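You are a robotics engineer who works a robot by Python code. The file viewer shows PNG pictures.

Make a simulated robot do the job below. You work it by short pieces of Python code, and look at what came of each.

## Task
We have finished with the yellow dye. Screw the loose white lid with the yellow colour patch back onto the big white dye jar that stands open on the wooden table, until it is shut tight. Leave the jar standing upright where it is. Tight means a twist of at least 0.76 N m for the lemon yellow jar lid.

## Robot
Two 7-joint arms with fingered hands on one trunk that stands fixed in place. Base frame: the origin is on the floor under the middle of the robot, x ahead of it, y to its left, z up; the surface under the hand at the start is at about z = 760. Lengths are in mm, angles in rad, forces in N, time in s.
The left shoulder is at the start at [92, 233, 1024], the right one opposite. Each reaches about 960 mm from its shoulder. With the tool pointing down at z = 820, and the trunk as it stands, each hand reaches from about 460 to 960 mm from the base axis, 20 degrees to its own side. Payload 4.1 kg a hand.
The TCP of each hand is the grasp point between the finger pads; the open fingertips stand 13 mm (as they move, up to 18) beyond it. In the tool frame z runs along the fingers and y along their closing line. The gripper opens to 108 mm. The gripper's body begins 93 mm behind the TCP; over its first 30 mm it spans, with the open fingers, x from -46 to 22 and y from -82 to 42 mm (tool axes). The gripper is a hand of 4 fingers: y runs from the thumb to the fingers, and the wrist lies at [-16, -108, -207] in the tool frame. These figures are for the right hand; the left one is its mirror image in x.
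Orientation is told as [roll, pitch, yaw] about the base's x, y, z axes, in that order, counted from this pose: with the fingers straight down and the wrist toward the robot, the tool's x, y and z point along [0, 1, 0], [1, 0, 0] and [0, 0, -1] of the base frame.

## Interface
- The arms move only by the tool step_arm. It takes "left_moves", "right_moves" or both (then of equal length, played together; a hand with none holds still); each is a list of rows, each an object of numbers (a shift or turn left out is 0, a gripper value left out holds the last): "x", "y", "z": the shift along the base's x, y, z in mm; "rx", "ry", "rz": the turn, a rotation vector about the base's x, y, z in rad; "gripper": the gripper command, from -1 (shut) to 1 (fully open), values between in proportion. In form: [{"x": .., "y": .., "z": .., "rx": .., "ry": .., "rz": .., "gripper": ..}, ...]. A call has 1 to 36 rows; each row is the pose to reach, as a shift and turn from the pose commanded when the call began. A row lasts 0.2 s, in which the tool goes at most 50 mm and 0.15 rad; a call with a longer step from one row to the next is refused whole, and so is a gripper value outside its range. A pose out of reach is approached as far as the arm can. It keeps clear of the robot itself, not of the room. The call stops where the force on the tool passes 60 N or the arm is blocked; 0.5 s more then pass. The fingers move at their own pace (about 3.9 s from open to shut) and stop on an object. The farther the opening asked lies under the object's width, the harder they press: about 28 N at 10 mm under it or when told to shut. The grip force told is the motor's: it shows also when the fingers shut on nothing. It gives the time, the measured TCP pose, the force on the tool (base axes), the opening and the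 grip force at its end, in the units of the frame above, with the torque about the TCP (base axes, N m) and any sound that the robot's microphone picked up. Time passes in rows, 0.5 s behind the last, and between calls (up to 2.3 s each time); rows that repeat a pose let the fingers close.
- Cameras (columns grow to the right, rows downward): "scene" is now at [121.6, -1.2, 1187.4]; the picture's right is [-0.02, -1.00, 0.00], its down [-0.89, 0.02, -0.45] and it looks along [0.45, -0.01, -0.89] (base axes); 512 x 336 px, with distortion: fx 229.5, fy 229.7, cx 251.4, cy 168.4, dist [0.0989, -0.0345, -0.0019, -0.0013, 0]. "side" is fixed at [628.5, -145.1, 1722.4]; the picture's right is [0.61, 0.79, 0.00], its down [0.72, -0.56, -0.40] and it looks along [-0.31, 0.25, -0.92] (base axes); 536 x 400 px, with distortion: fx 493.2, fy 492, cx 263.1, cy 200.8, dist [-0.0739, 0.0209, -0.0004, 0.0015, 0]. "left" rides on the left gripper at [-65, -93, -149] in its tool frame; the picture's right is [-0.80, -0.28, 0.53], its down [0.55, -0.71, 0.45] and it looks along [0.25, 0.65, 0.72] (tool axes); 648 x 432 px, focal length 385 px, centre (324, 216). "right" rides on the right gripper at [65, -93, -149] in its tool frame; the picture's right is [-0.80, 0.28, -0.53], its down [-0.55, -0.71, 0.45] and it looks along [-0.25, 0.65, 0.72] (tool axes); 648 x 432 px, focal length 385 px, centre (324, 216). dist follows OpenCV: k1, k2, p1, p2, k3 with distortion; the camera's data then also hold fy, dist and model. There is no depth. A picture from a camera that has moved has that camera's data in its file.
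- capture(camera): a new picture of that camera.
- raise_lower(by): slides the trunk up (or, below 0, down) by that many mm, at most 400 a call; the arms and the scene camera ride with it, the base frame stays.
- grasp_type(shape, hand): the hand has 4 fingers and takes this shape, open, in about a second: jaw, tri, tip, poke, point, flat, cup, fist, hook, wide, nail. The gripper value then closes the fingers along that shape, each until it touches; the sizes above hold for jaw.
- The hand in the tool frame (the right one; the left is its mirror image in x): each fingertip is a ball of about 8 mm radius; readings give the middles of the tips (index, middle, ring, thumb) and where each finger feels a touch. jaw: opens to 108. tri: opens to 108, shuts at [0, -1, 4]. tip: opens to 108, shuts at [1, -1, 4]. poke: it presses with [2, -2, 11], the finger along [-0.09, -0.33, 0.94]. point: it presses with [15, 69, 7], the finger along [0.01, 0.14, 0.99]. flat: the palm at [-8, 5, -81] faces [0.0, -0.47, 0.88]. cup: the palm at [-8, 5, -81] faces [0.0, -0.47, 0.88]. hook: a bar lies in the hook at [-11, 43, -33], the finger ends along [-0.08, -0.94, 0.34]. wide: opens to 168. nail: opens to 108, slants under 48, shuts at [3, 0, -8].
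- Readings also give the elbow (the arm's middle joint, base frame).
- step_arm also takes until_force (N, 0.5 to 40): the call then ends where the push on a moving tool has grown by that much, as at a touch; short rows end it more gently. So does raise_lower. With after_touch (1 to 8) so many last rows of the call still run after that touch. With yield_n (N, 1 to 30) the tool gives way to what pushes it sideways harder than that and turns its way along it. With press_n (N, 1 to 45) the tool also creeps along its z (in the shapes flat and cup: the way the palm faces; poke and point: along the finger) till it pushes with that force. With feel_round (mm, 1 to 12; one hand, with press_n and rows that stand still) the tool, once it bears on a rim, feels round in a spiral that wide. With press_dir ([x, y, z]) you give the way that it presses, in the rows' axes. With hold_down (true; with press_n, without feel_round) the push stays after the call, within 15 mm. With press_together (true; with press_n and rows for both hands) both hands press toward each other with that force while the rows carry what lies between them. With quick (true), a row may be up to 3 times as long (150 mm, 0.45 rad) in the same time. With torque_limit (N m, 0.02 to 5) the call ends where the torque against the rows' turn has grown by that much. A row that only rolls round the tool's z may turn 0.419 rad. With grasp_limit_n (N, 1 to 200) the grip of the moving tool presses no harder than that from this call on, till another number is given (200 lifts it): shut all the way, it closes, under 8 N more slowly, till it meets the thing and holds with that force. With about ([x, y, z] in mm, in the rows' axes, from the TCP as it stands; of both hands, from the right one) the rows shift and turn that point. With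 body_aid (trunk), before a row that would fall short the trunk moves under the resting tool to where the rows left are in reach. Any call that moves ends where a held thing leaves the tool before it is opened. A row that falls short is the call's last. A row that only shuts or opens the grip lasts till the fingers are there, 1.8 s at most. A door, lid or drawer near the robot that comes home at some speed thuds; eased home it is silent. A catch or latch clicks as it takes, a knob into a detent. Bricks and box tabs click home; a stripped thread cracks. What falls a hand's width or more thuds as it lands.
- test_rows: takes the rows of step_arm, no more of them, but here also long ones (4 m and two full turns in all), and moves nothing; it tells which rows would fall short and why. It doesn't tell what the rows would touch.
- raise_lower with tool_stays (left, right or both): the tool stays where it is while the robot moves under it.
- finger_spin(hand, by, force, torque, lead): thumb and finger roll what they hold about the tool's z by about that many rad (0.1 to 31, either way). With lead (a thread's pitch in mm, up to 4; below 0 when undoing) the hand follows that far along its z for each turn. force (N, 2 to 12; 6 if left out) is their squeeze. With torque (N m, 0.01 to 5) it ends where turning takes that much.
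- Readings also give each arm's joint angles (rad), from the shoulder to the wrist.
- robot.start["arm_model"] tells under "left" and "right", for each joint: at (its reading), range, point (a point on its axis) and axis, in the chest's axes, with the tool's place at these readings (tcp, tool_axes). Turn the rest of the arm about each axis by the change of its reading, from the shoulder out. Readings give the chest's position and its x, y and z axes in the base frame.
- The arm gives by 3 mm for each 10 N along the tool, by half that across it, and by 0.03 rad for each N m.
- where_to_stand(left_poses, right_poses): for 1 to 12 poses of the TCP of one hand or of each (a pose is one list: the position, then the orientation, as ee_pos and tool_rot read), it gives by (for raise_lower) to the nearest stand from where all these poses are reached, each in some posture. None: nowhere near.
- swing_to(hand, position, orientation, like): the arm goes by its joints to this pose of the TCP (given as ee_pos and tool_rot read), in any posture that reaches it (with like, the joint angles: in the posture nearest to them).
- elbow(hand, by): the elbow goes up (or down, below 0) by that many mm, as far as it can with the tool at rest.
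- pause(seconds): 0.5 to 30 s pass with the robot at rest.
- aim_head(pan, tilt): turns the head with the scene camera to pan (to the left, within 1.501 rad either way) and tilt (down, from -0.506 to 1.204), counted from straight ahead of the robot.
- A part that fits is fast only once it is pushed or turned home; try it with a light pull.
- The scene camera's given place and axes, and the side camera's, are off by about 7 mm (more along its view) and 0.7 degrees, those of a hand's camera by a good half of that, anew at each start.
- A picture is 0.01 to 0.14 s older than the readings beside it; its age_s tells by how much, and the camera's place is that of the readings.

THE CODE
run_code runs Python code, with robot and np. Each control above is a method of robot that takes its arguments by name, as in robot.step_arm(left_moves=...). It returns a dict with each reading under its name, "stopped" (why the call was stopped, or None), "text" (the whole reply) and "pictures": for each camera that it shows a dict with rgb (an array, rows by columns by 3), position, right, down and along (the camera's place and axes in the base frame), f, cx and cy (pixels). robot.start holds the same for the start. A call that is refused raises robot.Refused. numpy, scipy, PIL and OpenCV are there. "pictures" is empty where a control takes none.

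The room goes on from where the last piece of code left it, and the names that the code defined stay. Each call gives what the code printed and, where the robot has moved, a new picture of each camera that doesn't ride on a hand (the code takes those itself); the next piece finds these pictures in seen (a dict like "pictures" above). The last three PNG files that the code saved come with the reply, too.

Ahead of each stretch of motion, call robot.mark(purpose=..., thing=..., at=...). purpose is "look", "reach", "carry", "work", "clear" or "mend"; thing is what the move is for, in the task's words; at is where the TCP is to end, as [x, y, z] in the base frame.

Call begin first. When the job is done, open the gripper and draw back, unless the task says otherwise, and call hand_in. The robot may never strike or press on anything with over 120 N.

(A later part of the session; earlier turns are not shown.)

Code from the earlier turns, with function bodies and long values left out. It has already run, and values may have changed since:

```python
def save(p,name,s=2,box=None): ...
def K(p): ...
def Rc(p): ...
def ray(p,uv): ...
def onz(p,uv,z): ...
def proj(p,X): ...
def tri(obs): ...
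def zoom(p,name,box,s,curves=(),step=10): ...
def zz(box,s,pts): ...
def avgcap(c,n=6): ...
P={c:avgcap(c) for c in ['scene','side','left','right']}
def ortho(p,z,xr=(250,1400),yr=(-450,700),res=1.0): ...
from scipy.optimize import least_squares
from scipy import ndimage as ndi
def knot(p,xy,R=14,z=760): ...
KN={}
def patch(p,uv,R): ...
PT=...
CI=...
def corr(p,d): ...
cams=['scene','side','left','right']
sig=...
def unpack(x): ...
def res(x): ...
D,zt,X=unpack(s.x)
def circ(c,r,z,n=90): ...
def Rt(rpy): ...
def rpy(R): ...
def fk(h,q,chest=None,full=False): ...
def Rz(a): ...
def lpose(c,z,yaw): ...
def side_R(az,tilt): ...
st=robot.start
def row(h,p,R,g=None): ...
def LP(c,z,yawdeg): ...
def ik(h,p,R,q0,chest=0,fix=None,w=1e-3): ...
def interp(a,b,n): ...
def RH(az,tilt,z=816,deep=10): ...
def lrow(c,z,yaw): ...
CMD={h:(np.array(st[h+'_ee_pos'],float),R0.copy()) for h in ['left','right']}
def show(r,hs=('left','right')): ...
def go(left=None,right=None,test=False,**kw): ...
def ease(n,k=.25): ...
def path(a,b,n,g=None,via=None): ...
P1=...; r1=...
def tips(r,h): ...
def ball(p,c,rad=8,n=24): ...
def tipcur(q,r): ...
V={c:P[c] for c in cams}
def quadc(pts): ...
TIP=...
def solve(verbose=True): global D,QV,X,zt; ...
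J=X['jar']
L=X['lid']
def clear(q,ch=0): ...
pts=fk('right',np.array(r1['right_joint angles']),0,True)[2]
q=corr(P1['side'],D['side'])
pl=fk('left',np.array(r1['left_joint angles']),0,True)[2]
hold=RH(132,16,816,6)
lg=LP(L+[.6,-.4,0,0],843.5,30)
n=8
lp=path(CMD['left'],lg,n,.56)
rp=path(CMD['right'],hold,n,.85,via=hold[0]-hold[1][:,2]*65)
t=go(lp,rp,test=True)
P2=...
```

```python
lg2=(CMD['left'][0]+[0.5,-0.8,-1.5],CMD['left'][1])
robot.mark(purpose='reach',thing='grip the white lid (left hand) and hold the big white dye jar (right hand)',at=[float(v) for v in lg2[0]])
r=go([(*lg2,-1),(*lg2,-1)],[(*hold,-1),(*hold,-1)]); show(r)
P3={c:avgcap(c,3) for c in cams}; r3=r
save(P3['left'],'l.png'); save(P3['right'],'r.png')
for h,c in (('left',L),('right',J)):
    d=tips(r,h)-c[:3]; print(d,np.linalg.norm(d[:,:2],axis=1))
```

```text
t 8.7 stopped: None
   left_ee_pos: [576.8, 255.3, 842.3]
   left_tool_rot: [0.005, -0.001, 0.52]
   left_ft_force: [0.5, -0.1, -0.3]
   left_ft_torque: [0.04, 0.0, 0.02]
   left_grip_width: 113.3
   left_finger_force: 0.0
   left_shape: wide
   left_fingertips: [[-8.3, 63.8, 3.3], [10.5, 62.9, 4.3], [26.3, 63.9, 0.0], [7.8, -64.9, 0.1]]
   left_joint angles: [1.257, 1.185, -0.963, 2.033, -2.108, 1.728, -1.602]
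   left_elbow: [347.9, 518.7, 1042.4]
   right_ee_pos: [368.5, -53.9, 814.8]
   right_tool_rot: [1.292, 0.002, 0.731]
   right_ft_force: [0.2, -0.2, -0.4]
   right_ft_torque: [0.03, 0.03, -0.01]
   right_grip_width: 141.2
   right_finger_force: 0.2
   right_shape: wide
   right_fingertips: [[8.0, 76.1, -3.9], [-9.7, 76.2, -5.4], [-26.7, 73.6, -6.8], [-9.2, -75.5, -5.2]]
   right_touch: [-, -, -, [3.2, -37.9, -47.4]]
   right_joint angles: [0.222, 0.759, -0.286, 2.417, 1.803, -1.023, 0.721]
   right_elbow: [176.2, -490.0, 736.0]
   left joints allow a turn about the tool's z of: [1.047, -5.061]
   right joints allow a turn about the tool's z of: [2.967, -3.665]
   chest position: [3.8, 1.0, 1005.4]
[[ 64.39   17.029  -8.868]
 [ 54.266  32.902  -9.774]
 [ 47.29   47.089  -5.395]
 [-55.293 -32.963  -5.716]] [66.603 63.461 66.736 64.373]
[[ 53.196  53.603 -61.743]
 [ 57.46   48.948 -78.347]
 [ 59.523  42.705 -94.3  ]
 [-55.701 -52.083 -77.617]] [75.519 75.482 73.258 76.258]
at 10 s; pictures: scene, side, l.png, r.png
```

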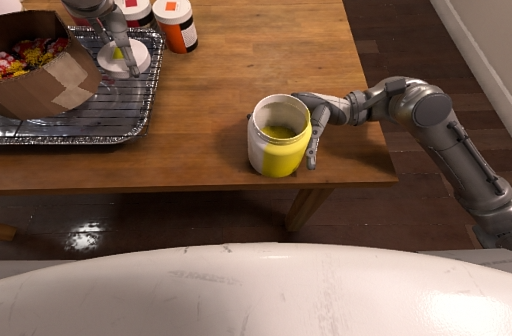

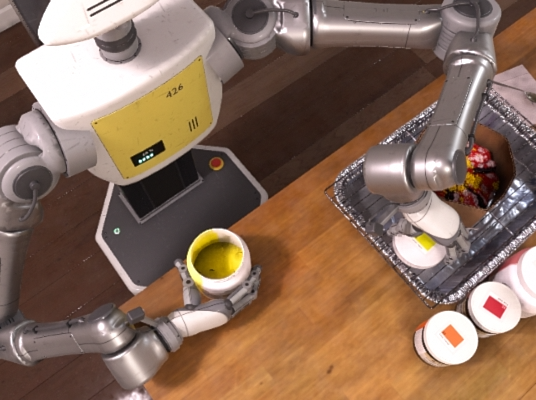

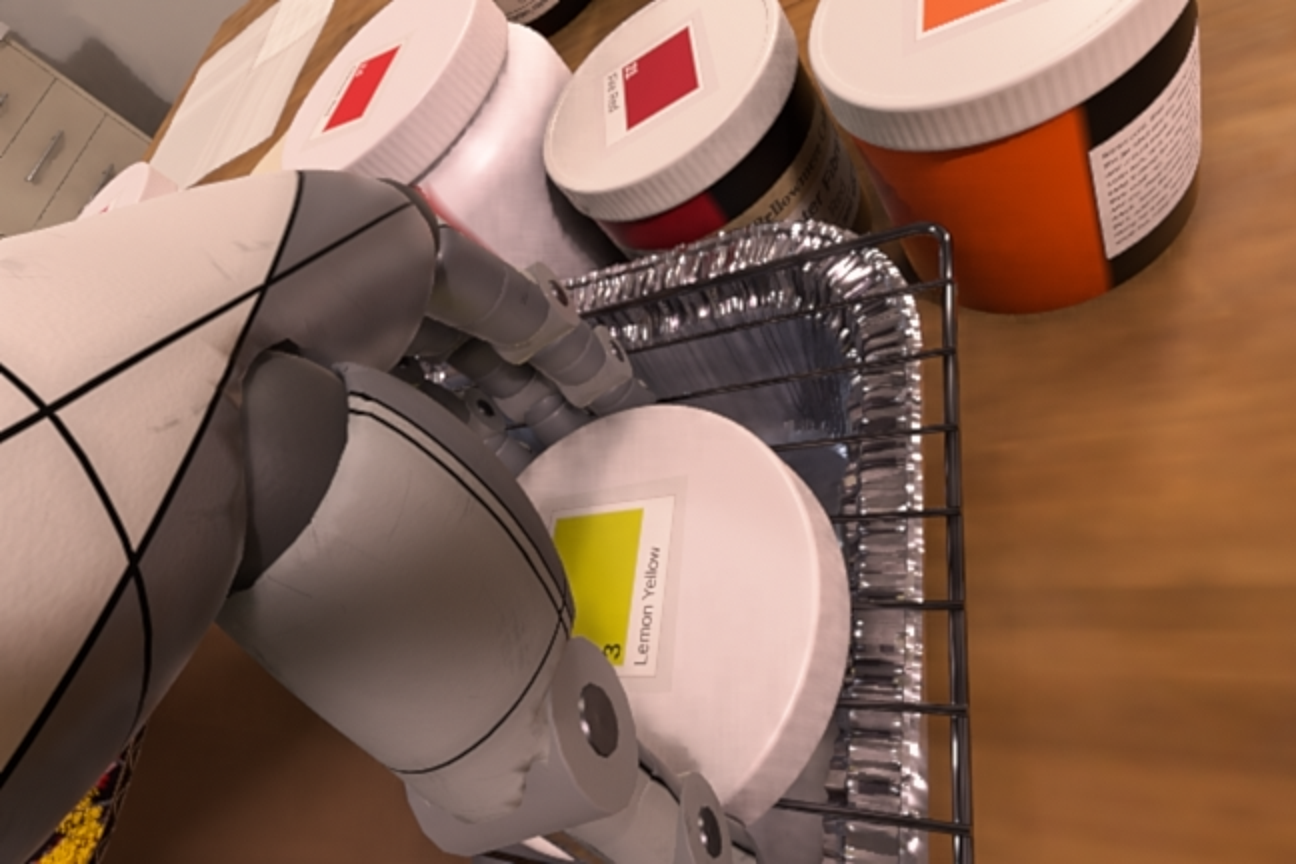

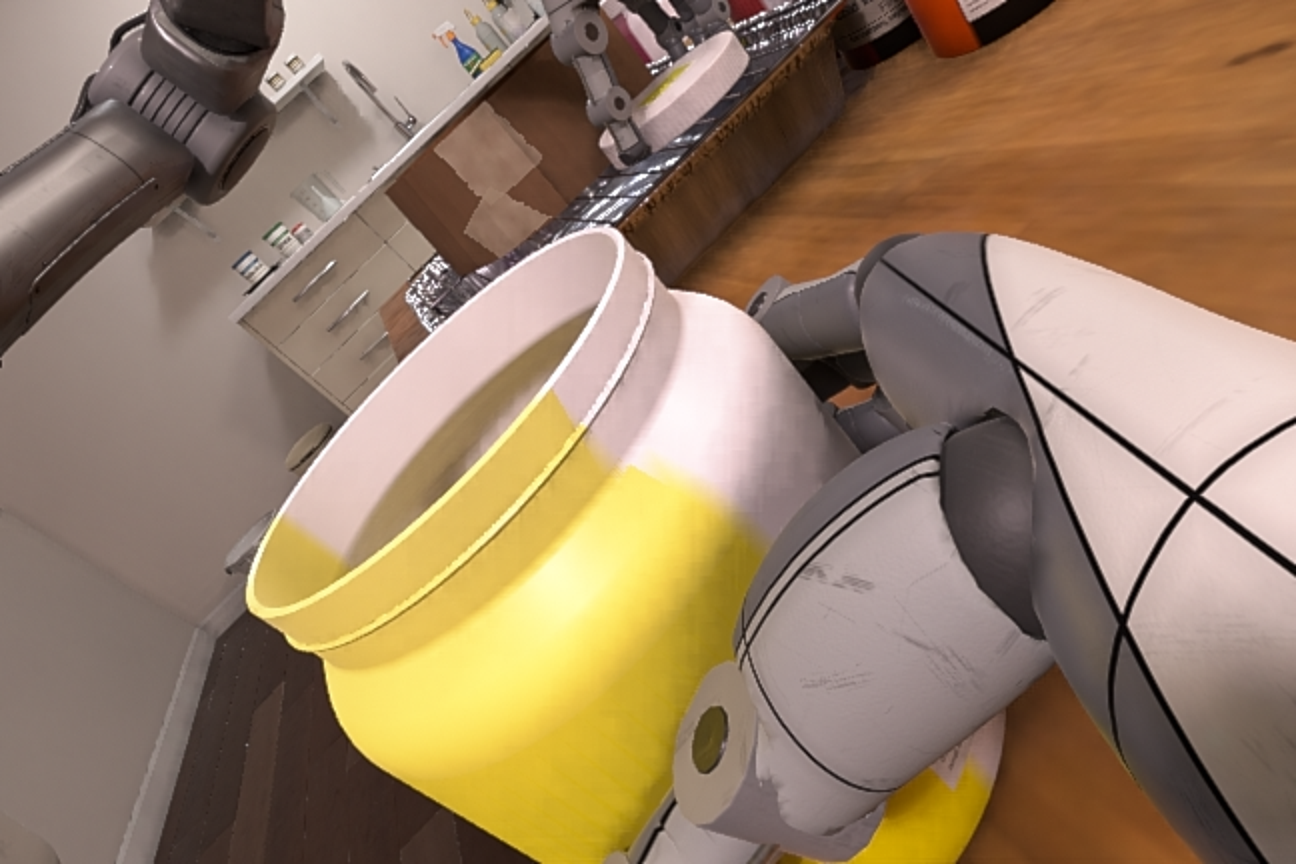

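```python
r=robot.pause(seconds=0.5); show(r)
P3={c:avgcap(c,3) for c in cams}; r3=r
save(P3['left'],'l.png'); save(P3['right'],'r.png')
for h,c in (('left',L),('right',J)):
    d=tips(r,h)-c[:3]; print(d,np.linalg.norm(d[:,:2],axis=1))
```

```text
t 10.1 stopped: None
   left_ee_pos: [576.8, 255.4, 842.4]
   left_tool_rot: [0.003, -0.001, 0.52]
   left_ft_force: [0.8, -0.5, -0.4]
   left_mean force: [0.18, -0.3, -0.32]
   left_ft_torque: [0.0, 0.0, 0.0]
   left_grip_width: 96.9
   left_finger_force: 28.1
   left_shape: wide
   left_fingertips: [[-8.8, 51.7, 5.4], [10.2, 56.2, 4.2], [28.1, 54.6, -0.2], [7.6, -55.7, 2.8]]
   left_touch: [[-7.3, 47.8, 3.2], [9.8, 50.4, 3.9], [26.2, 49.2, 0.1], [6.1, -50.5, -0.3]]
   left_joint angles: [1.257, 1.187, -0.962, 2.033, -2.108, 1.726, -1.602]
   left_elbow: [347.9, 518.7, 1042.4]
   right_ee_pos: [368.6, -54.0, 814.7]
   right_tool_rot: [1.294, 0.002, 0.731]
   right_ft_force: [1.0, 0.0, 0.3]
   right_mean force: [0.2, -0.28, -0.02]
   right_ft_torque: [0.01, 0.01, -0.01]
   right_grip_width: 112.3
   right_finger_force: 27.8
   right_shape: wide
   right_fingertips: [[8.3, 61.6, 2.2], [-10.0, 60.2, 4.7], [-26.2, 61.2, -0.3], [-9.2, -70.8, -1.4]]
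   right_touch: [[10.1, 50.7, -25.8], [-10.0, 54.9, 4.1], [-26.9, 55.0, 1.6], [-3.4, -55.0, -22.9]]
   right_joint angles: [0.22, 0.759, -0.286, 2.417, 1.803, -1.023, 0.721]
   right_elbow: [176.2, -490.0, 736.0]
   chest position: [3.9, 1.0, 1005.4]
[[ 54.139  10.684 -10.865]
 [ 48.605  29.404  -9.603]
 [ 38.325  44.13   -5.151]
 [-47.212 -28.457  -8.323]] [55.184 56.807 58.448 55.125]
[[ 38.538  48.238 -63.195]
 [ 39.202  45.346 -81.479]
 [ 46.091  39.117 -95.698]
 [-54.554 -46.314 -78.78 ]] [61.742 59.942 60.453 71.562]
at 10 s; pictures: scene, side, l.png, r.png
```

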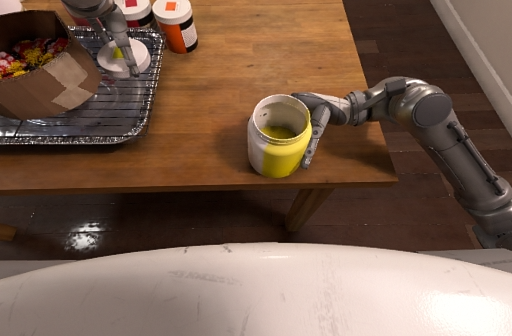

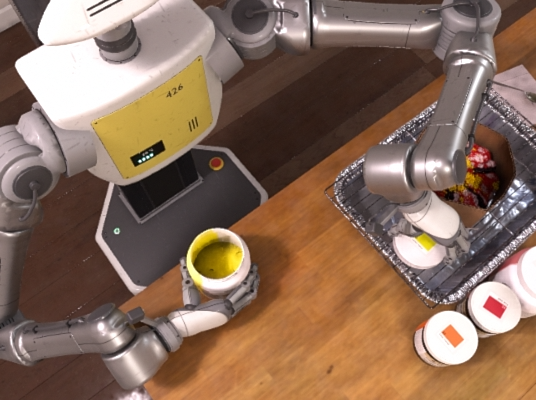

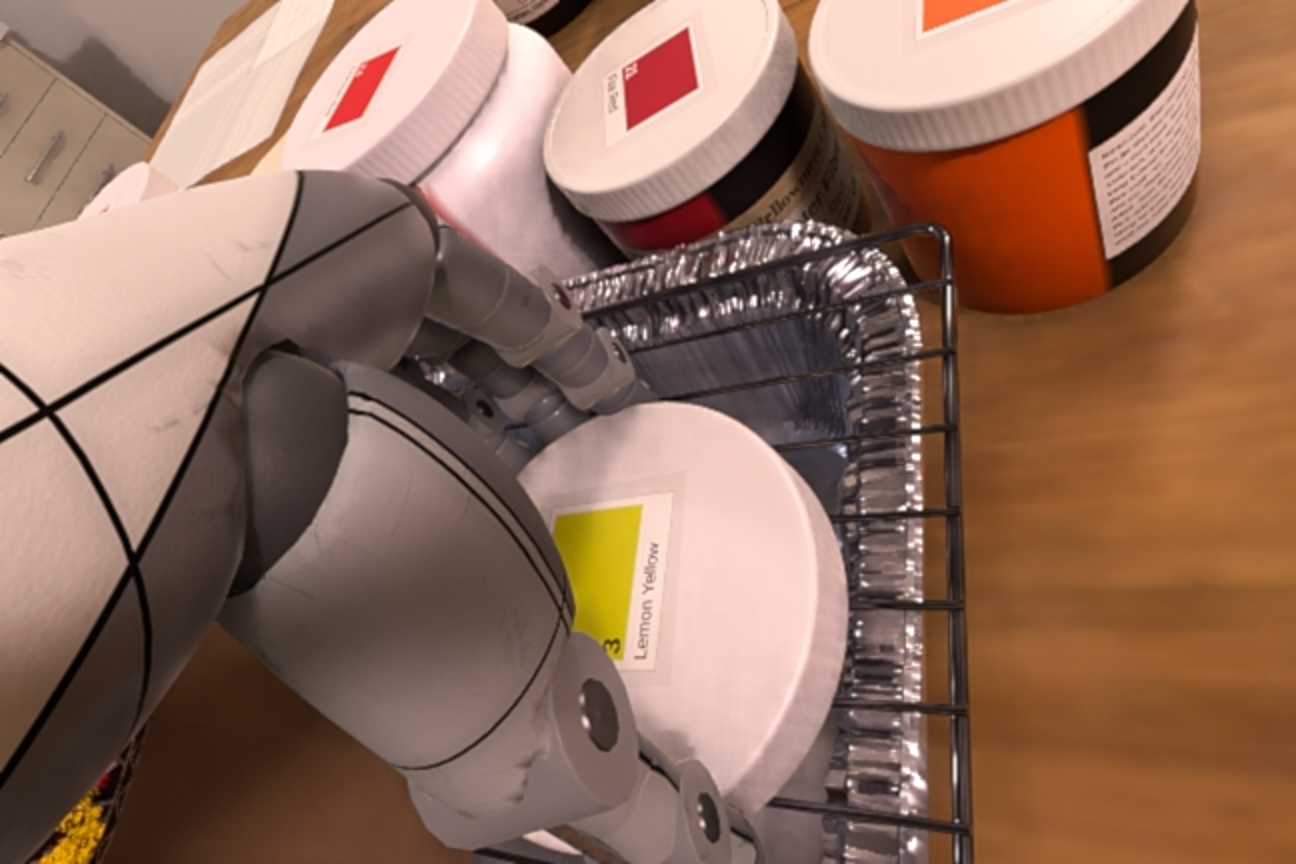

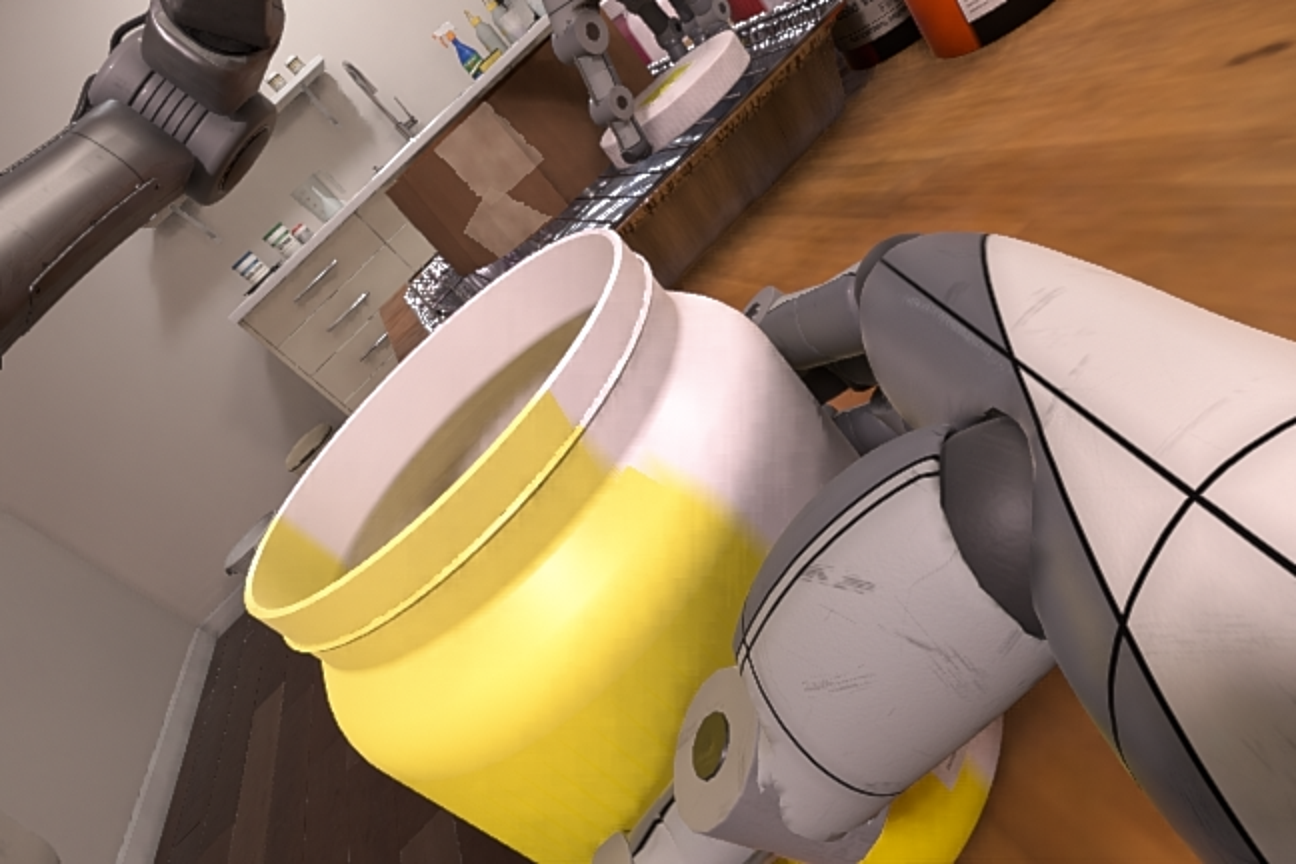

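```python
def circ3(c,r,n=np.array([0,0,1.]),N=90):
    n=np.array(n,float)/np.linalg.norm(n); a=np.cross([0,1.,0],n); a/=np.linalg.norm(a); b=np.cross(n,a); t=np.linspace(0,2*np.pi,N,endpoint=False)
    return np.array(c[:3])+r*(np.outer(np.cos(t),a)+np.outer(np.sin(t),b))
def snap(p,uv,w=4,mode='ridge',ch=None):
    g=p['rgb'].astype(float); g=g.mean(2) if ch is None else g[...,ch]
    tg=np.roll(uv,-1,0)-np.roll(uv,1,0); nr=np.c_[tg[:,1],-tg[:,0]]; nr/=np.linalg.norm(nr,axis=1,keepdims=True)
    nr*=np.sign(((uv-uv.mean(0))*nr).sum(1))[:,None]
    s=np.arange(-w-3,w+3.01,.1); out=[];stg=[]
    for a,n in zip(uv,nr):
        pts=a+np.outer(s,n); v=ndi.map_coordinates(g,[pts[:,1],pts[:,0]],order=1,mode='nearest')
        sc=-ndi.gaussian_filter1d(v,9,order=2)*100 if mode=='ridge' else -ndi.gaussian_filter1d(v,6,order=1)*10
        sc[np.abs(s)>w]=-1e9; i=sc.argmax(); out.append(pts[i]); stg.append(sc[i])
    return np.array(out),np.array(stg)
def cres(q,uv,c,r,n=(0,0,1.)):
    n=np.array(n,float)/np.linalg.norm(n)
    def f(u):
        v=ray(q,u); o=q['position']; w=o+v*(((c-o)@n)/(v@n))[:,None]; return np.linalg.norm(w-c,axis=1)-r
    e=f(uv); return e/(np.hypot(f(uv+[.1,0])-e,f(uv+[0,.1])-e)/.1)
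# add the pre-grip close views to the calibration
V['left2']=P2['left']; V['right2']=P2['right']
q=corr(P2['right'],D['right']); uv,sg=snap(q,proj(q,circ3(J,J[3],N=36)),5); CI['jar']['right2']=uv[sg>2]
q2=corr(P2['left'],D['left'])
CI['lid']['left2']=zz((0,0),2,[(520,478),(560,440),(620,409),(680,401),(740,420),(790,470),(818,540),(826,610),(812,690),(775,762),(720,813)])
PT['red']['left2']=quadc(zz((0,0),2,[(626,67),(693,27),(703,86),(632,129)]))
solve(); J=X['jar'];L=X['lid']
Q3={c:corr(P3[c],D[c]) for c in cams}
def fitjar(Qs,c0,its=3):
    c=np.array(c0[:3],float)
    for it in range(its):
        obs=[]
        for k,w in (('right',7 if it==0 else 3),('scene',2)):
            uv,sg=snap(Qs[k],proj(Qs[k],circ3(c,J[3],N=48)),w); obs.append((Qs[k],uv[sg>2]))
        s=least_squares(lambda x:np.concatenate([cres(q,uv,x[:3],J[3],(x[3],x[4],1)) for q,uv in obs]),np.r_[c,0,0],loss='soft_l1',f_scale=.5); c=s.x[:3]
    return s.x,np.median(abs(s.fun))
Q2={c:corr(P2[c],D[c]) for c in cams}
print('before',fitjar(Q2,J)); J3,e=fitjar(Q3,J[:3]+[-3.5,-2,0]); print('now',J3,e)
pl,Rl=np.array(r3['left_ee_pos']),Rt(r3['left_tool_rot'])
print('lid (as it lay) in tool',Rl.T@(L[:3]-pl))
q=Q3['right']; zoom(q,'a.png',(110,0,420,340),3,[(proj(q,circ3(J3,J[3],(J3[3],J3[4],1))),'red'),(proj(q,circ3(L,L[3],N=40)),'red')],step=20)
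q=Q3['left']; zoom(q,'b.png',(240,180,440,432),5,[(proj(q,circ3(L,L[3])),'red'),(proj(q,circ3(L-[0,0,18,0],L[3]+.5)),'lime')],step=20)
```

```text
235.2729948277589 323 760.4187065579135 1.5406694534593537
{'scene': array([-0.086,  1.599, -8.973, -0.001, -0.   , -0.003]), 'side': array([-0.69 , -0.323,  2.091,  0.007,  0.01 ,  0.002]), 'left': array([ 2.199,  2.199,  9.22 ,  0.006, -0.003, -0.001]), 'right': array([-1.859, -2.471,  1.645, -0.001, -0.004,  0.004])}
{'scene': array([ 0.096,  0.031, -0.213, -0.   , -0.   , -0.   ]), 'left': array([ 0.131, -0.128,  0.035, -0.001, -0.001, -0.   ]), 'right': array([ 0.041, -0.248, -0.119, -0.001, -0.   , -0.001]), 'left1': array([ 0.058,  0.03 , -0.088,  0.001,  0.   , -0.   ]), 'right1': array([-0.746, -0.14 , -0.3  , -0.   ,  0.002,  0.   ]), 'scene1': array([-0.099,  0.018,  0.091,  0.   ,  0.   ,  0.   ]), 'left2': array([ 0.014,  0.301,  0.422,  0.001, -0.   ,  0.   ]), 'right2': array([ 0.533,  0.16 ,  0.485,  0.001, -0.003,  0.002])}
jar [373.013 -58.473 885.765  47.396] [0.981 1.084 0.937 0.25 ]
lid [571.695 261.876 848.518  50.749] [0.981 1.141 1.064 0.227]
before (array([371.493, -57.358, 887.028,  -0.004,   0.001]), np.float64(0.19620183493624938))
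now [367.883 -58.488 887.029  -0.005   0.001] 0.1696116318918166
lid (as it lay) in tool [ 8.174 -1.207 -6.095]
at 10 s; pictures: a.png, b.png
```

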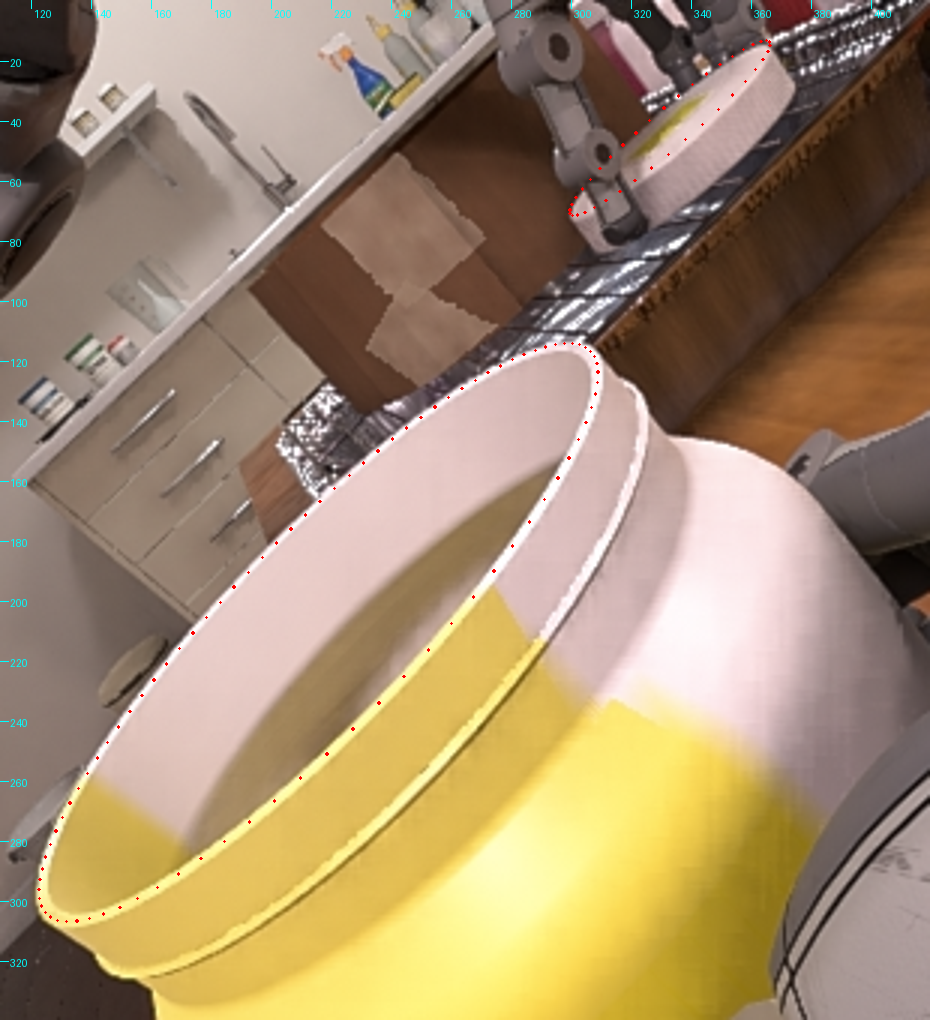

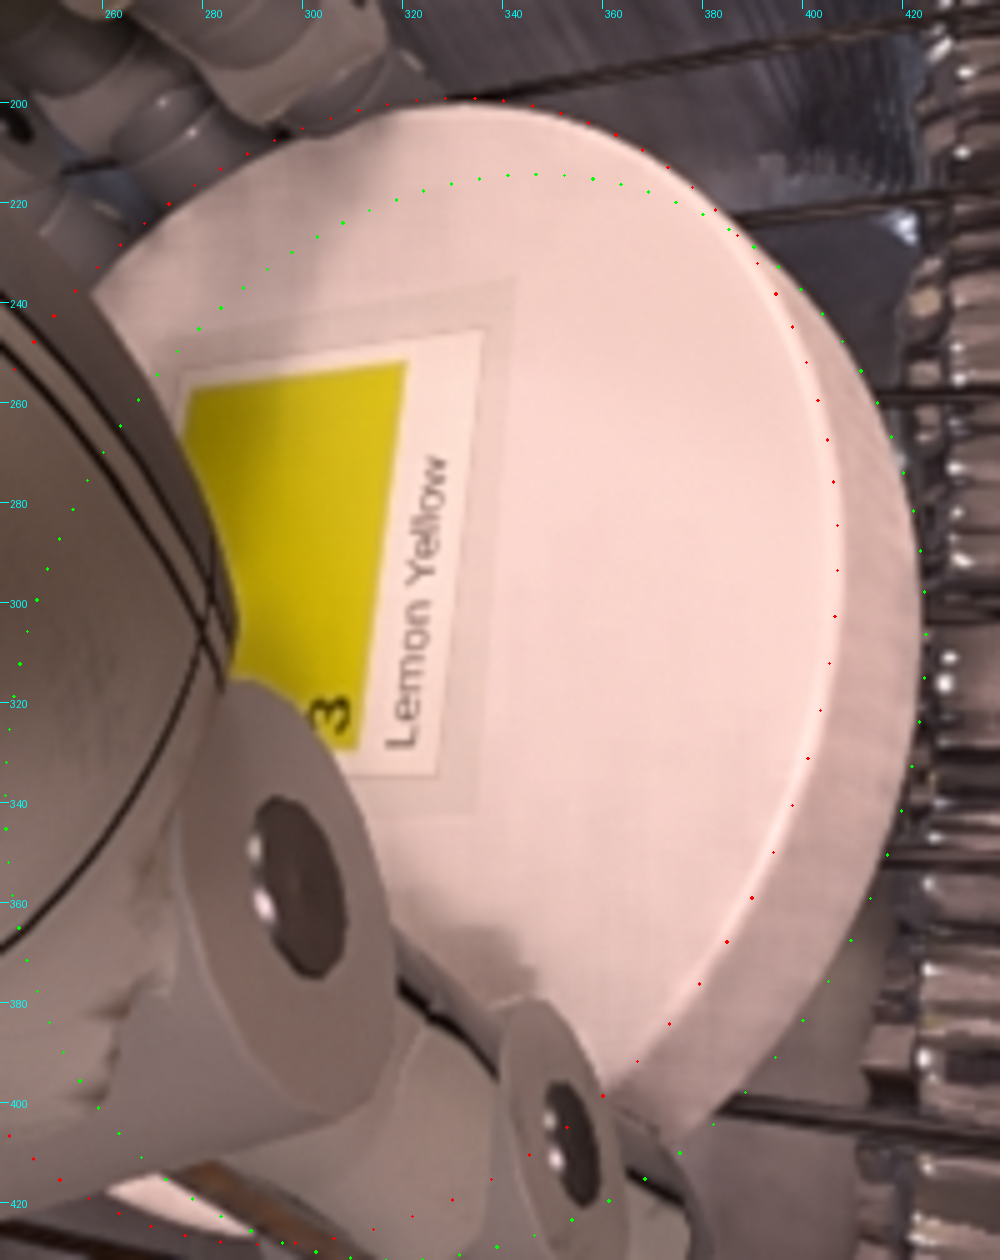

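```python
LT=np.array([9,-.2,0.]); JC=np.array([368.6,-59.0,886.0])
def LP(c,z,yaw):
    R=Rt([0,0,np.radians(yaw)]); return np.r_[c[:2],z]-R@LT,R
c0=(CMD['left'][0]+CMD['left'][1]@LT); Y0=265
n=35
from scipy.interpolate import PchipInterpolator as PC
i=np.arange(1,n+1)
zs=PC([0,1,2,3,5,8,24,35],[c0[2],c0[2]+6,c0[2]+20,c0[2]+42,920,936,934,912])(i)
ts=np.r_[0,0,ease(n-2,.3)]
ys=np.r_[0,0,0,ease(n-3,.1)]
lp=[(*LP(c0+(JC-c0)*t,z,30+(Y0-30)*y),None) for t,z,y in zip(ts,zs,ys)]
print(np.radians(np.diff(ys).max()*(Y0-30)))
t=go(lp,test=True); print(t)
if t.startswith('every'):
    robot.mark(purpose='carry',thing='white lid with the yellow colour patch, to the big white dye jar',at=[float(v) for v in lp[-1][0]])
    r=go(lp); show(r); print(lp[-1][0])
    P4={c:avgcap(c,4) for c in cams}; r4=r
    save(P4['left'],'l.png'); save(P4['right'],'r.png')
```

```text
0.14235223400214075
every row is in reach
left fingertips at the last pose, as now bent (base frame): [[345.0, -109.0, 909.0], [364.0, -114.0, 910.0], [382.0, -114.0, 914.0], [371.0, -3.0, 911.0]]
t 17.6 stopped: None
   left_ee_pos: [359.3, -57.9, 914.5]
   left_tool_rot: [0.0, 0.004, -1.66]
   left_ft_force: [0.1, -0.6, 0.8]
   left_ft_torque: [-0.01, -0.05, 0.03]
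   left_grip_width: 96.5
   left_finger_force: 27.9
   left_shape: wide
   left_fingertips: [[-8.8, 51.7, 5.4], [8.8, 56.1, 3.9], [27.0, 54.0, -0.4], [7.4, -57.2, 2.6]]
   left_touch: [[-6.5, 48.8, 2.8], [10.4, 51.0, 3.9], [25.3, 48.7, -0.5], [6.4, -50.9, 0.3]]
   left_joint angles: [2.367, 0.829, -2.185, 2.271, -0.173, 0.234, 2.061]
   left_elbow: [341.1, 321.4, 1310.4]
   right_ee_pos: [367.4, -55.3, 815.4]
   right_tool_rot: [1.295, 0.004, 0.73]
   right_ft_force: [0.4, -0.2, 0.3]
   right_ft_torque: [0.0, 0.11, 0.0]
   right_grip_width: 106.9
   right_finger_force: 28.1
   right_shape: wide
   right_fingertips: [[9.3, 64.0, 0.8], [-8.9, 62.3, 4.0], [-26.4, 63.2, -0.2], [-6.7, -61.6, 1.9]]
   right_touch: [[11.1, 53.7, -27.4], [-9.0, 58.2, 3.4], [-27.0, 58.5, 1.2], [-4.3, -51.7, -20.5]]
   right_joint angles: [0.222, 0.759, -0.286, 2.416, 1.805, -1.023, 0.723]
   right_elbow: [181.9, -493.2, 736.5]
   left joints allow a turn about the tool's z of: [6.109, -1.047]
   chest position: [3.7, -0.9, 1004.4]
[359.617 -58.415 912.   ]
at 18 s; pictures: scene, side, l.png, r.png
```

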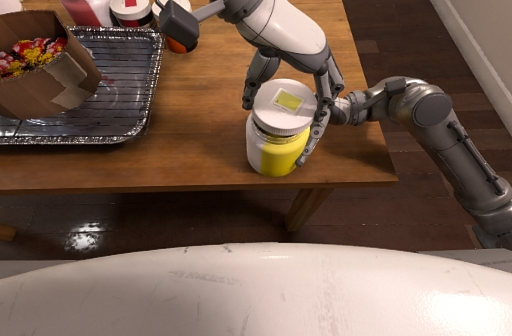

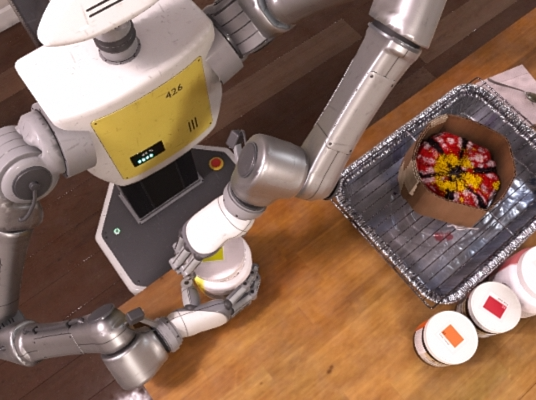

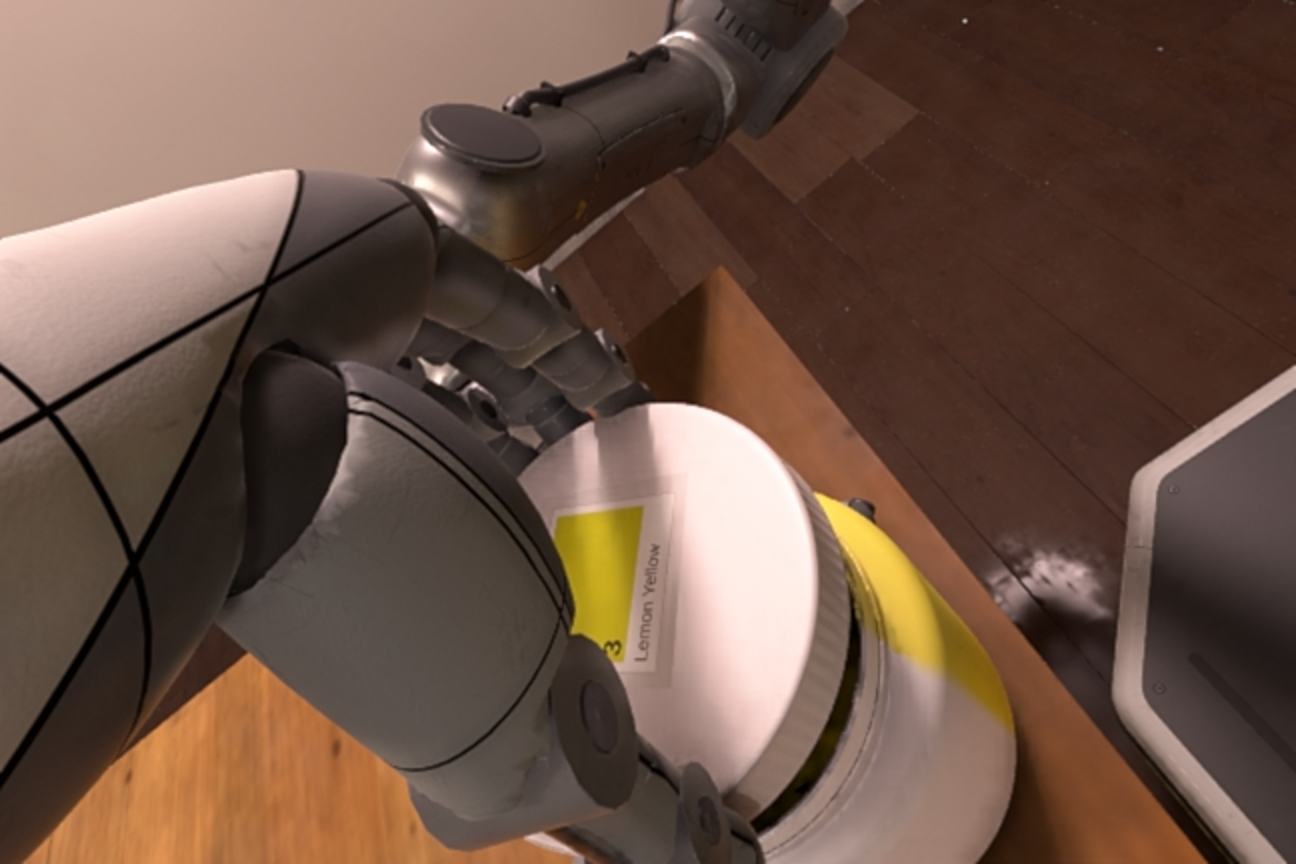

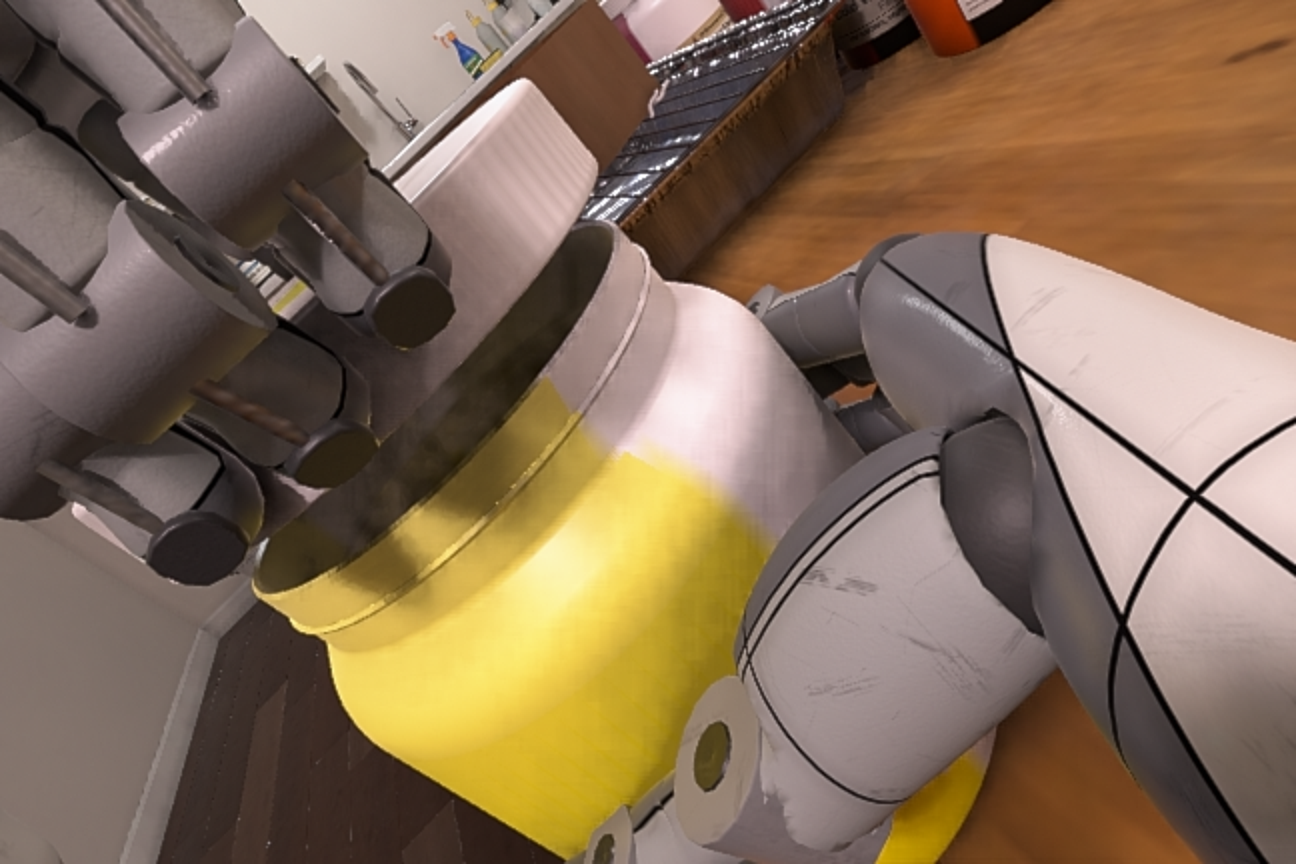

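```python
Q4={c:corr(P4[c],D[c]) for c in cams}
pl,Rl=np.array(r4['left_ee_pos']),Rt(r4['left_tool_rot']); L4=pl+Rl@[9,-.2,-6]; print(L4)
def cur(q,Jc,Lc,nl=(0,0,1.),nj=(0,0,1.),N=90): return [(proj(q,circ3(Jc,J[3],nj,N)),'red'),(proj(q,circ3(Lc,L[3],nl,N)),'blue'),(proj(q,circ3(Lc[:3]-18*np.array(nl),L[3]+.3,nl,N)),'lime')]
q=Q4['right']; zoom(q,'a.png',(20,20,400,400),3,cur(q,J3,L4),step=20)
q=Q4['left']; zoom(q,'b.png',(240,180,530,432),4,cur(q,J3,L4),step=20)
q=Q4['scene']; zoom(q,'c.png',(235,70,335,185),9,cur(q,J3,L4,N=50),step=10)
```

```text
[368.28  -58.526 920.501]
at 18 s; pictures: a.png, b.png, c.png
```

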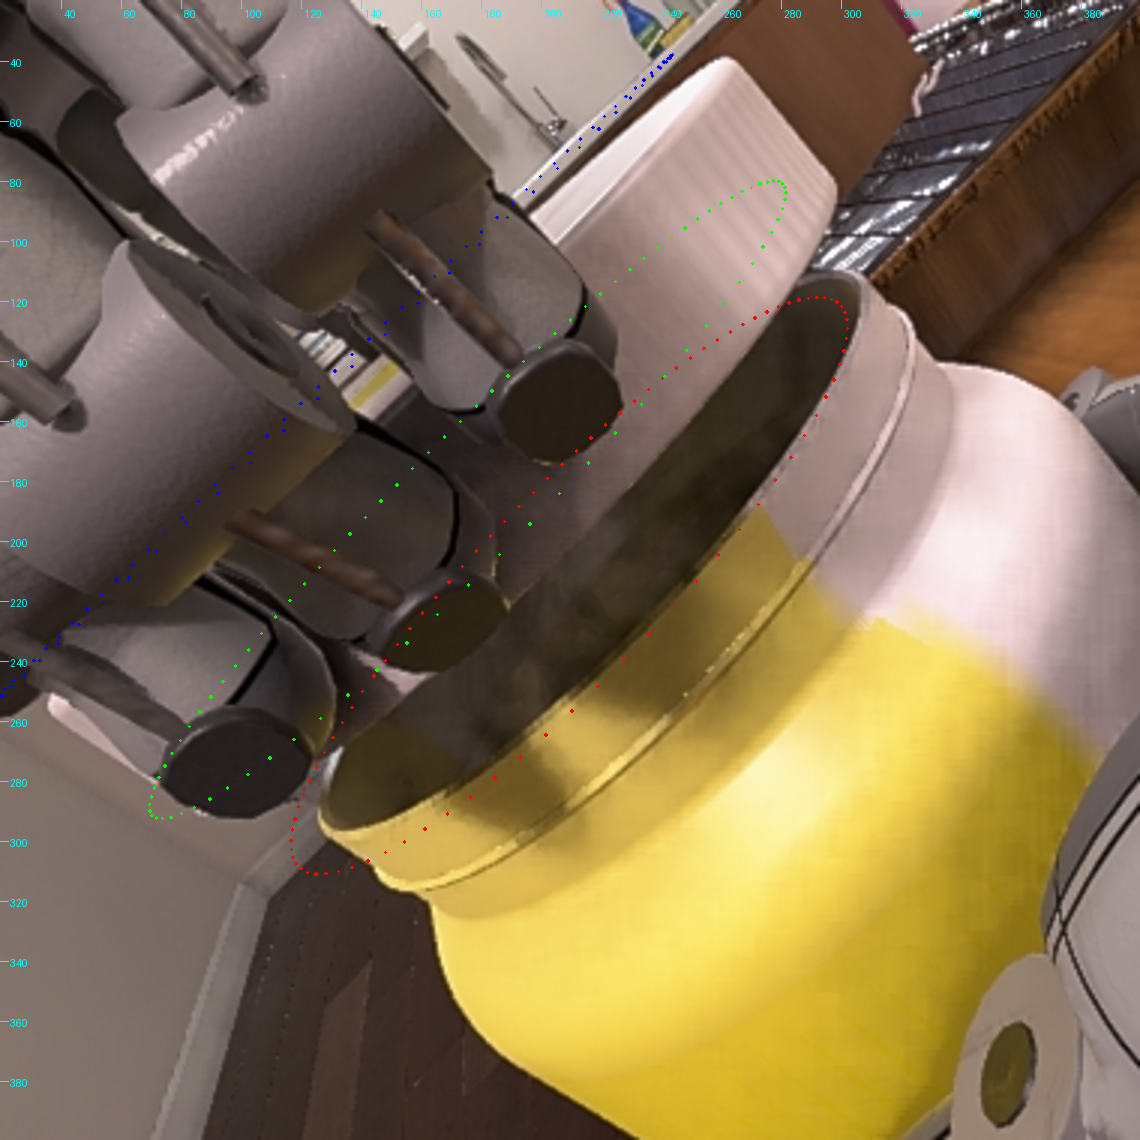

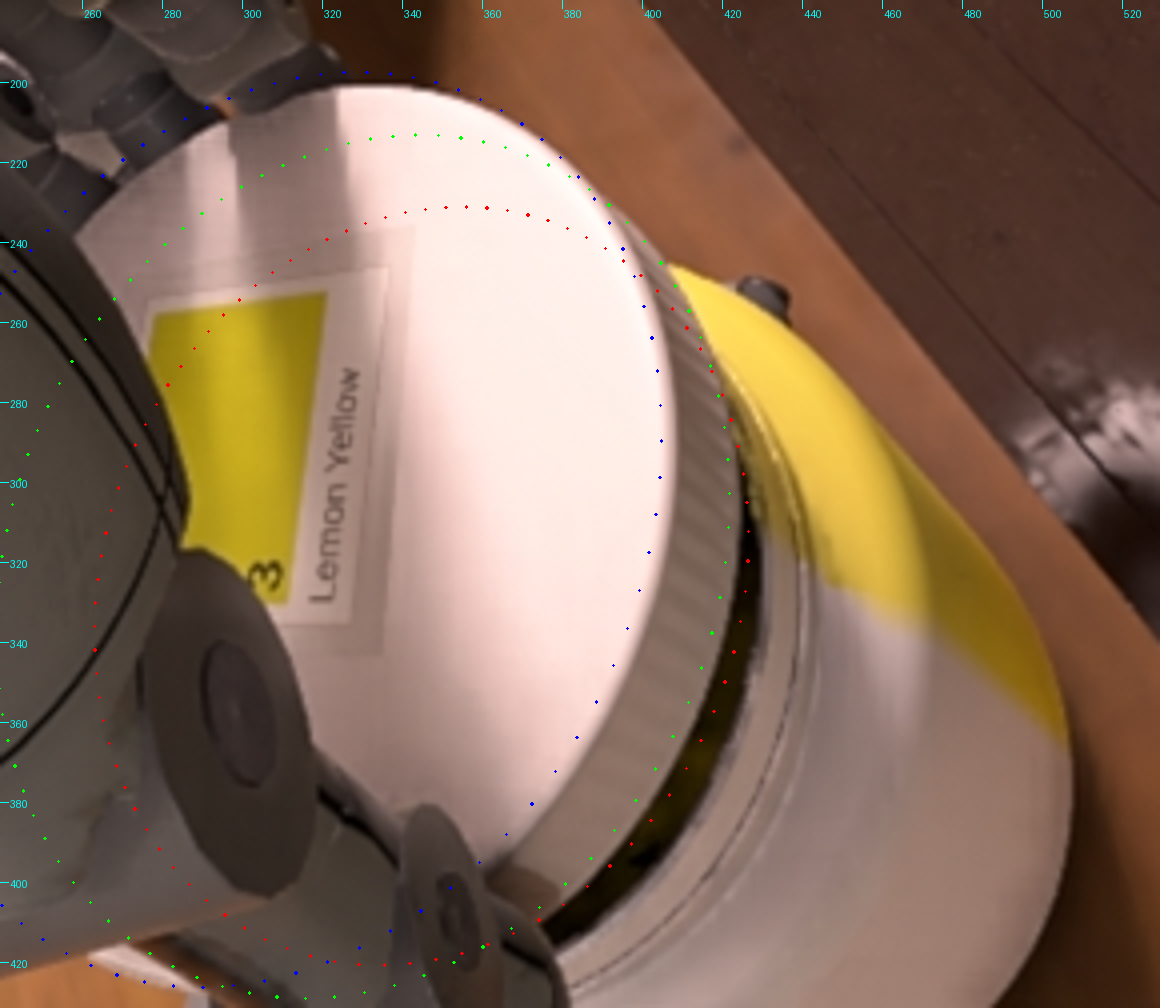

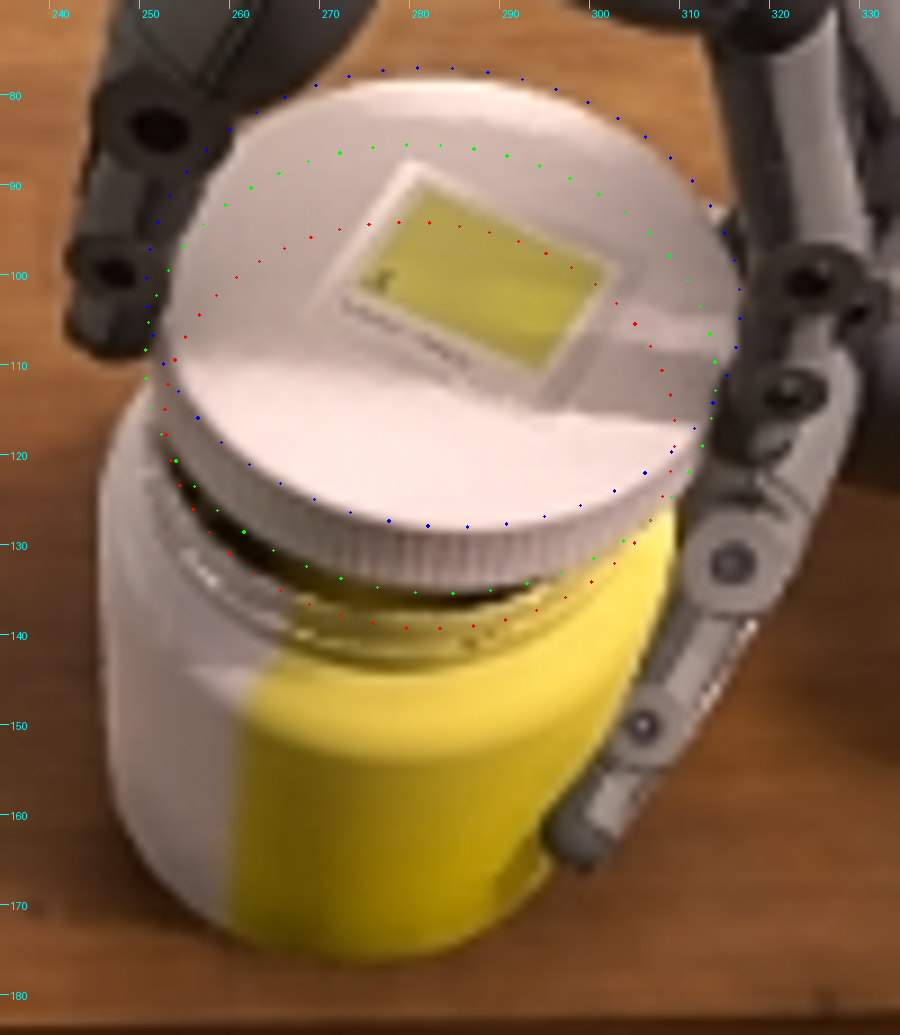

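```python
OB={'right':{'rim':zz((20,20),3,[(835,272),(858,285),(862,325),(845,378),(808,445),(760,510),(700,580),(630,648),(560,706),(480,765),(410,810),(355,830),(326,822),(324,790),(342,748)]),
  'bot':zz((20,20),3,[(837,205),(822,245),(790,295),(750,350),(700,412),(650,468),(600,520),(550,570),(400,697),(360,728)]),
  'top':zz((20,20),3,[(722,57),(680,85),(620,136),(540,210),(50,705)])},
 'left':{'top':zz((240,180),4,[(80,230),(150,163),(220,120),(370,85),(440,93),(520,128),(590,185),(645,270),(674,380),(676,480),(655,600),(610,715),(550,805),(500,852)]),
  'bot':zz((240,180),4,[(700,315),(730,400),(743,490),(736,590),(710,695),(660,795),(600,872),(560,908)]),
  'rim':zz((240,180),4,[(757,510),(764,590),(752,680),(718,770),(665,850),(600,915),(565,942)])},
 'scene':{'top':zz((235,70),9,[(166,310),(185,215),(245,130),(330,92),(430,77),(530,88),(620,125),(695,190),(738,290),(725,385),(690,445),(620,497),(540,524),(450,531),(360,517),(280,485),(205,420)]),
  'bot':zz((235,70),9,[(175,465),(220,515),(290,560),(370,585),(450,593),(530,583),(600,556),(660,512)]),
  'rim':zz((235,70),9,[(172,490),(215,542),(280,585),(350,607),(430,615),(500,606),(560,583)])}}
QQ={'right':QV['right2'],'left':Q4['left'],'scene':Q4['scene']}
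def fitboth(OB,QQ,J0,L0):
    ks=list(OB)
    def f(x):
        Jc,Lc=x[:3],x[3:6]; nj=np.r_[x[6:8],1]; nl=np.r_[x[8:10],1]; rb,h,rt=x[10:13]
        r=[x[6:8]/.01,x[8:10]/.03,[(rb-51)/.5,(h-18)/1,(rt-50.6)/.4]]
        for i,k in enumerate(ks):
            d=x[13+6*i:19+6*i]; q=corr(QQ[k],d); r.append(d/[1.2,1.2,1.2,.003,.003,.003]); o=OB[k]
            if 'rim' in o: r.append(cres(q,o['rim'],Jc,J[3],nj)/.7)
            if 'bot' in o: r.append(cres(q,o['bot'],Lc-h*nl/np.linalg.norm(nl),rb,nl)/.7)
            if 'top' in o:
                cu=proj(q,circ3(Lc,rt,nl,720)); e=[]
                for u in o['top']:
                    j=np.linalg.norm(cu-u,axis=1).argmin(); t=cu[(j+1)%720]-cu[j-1]; t/=np.linalg.norm(t); e.append(t[0]*(u-cu[j])[1]-t[1]*(u-cu[j])[0])
                r.append(np.array(e)/(1.5 if k=='right' else .8))
        return np.concatenate(r)
    s=least_squares(f,np.r_[J0[:3],L0,0,0,0,0,51,18,50.6,np.zeros(6*len(ks))],x_scale='jac',loss='soft_l1'); x=s.x
    print('cost',s.cost*2,len(s.fun)); print('jar',x[:3],x[6:8],'lid',x[3:6],x[8:10],x[10:13],'jar-lid',x[:3]-x[3:6]); print(x[13:].reshape(-1,6))
    return x,{k:corr(QQ[k],x[13+6*i:19+6*i]) for i,k in enumerate(ks)}
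x4,QF=fitboth(OB,QQ,np.array([371,-57,886.]),L4-[0,0,2])
q=QF['right']; q['rgb']=P4['right']['rgb']; zoom(q,'a.png',(20,20,400,400),3,cur(q,x4[:3],x4[3:6],np.r_[x4[8:10],1],np.r_[x4[6:8],1]),step=20)
p=avgcap('right',4); d=np.abs(p['rgb'].astype(int)-P4['right']['rgb']).clip(0,63)*4; save(d.astype(np.uint8),'d.png',1.5)
```

```text
cost 52.306767683866816 116
jar [369.739 -55.098 885.642] [ 0.001 -0.001] lid [369.789 -58.501 916.105] [ 0.005 -0.004] [51.311 17.992 50.908] jar-lid [ -0.05    3.403 -30.463]
[[-0.099  0.607 -1.18   0.    -0.     0.001]
 [-0.939  1.101  0.104  0.001  0.     0.   ]
 [-0.721  0.614 -0.217  0.001  0.002  0.   ]]
at 18 s; pictures: a.png, d.png
```

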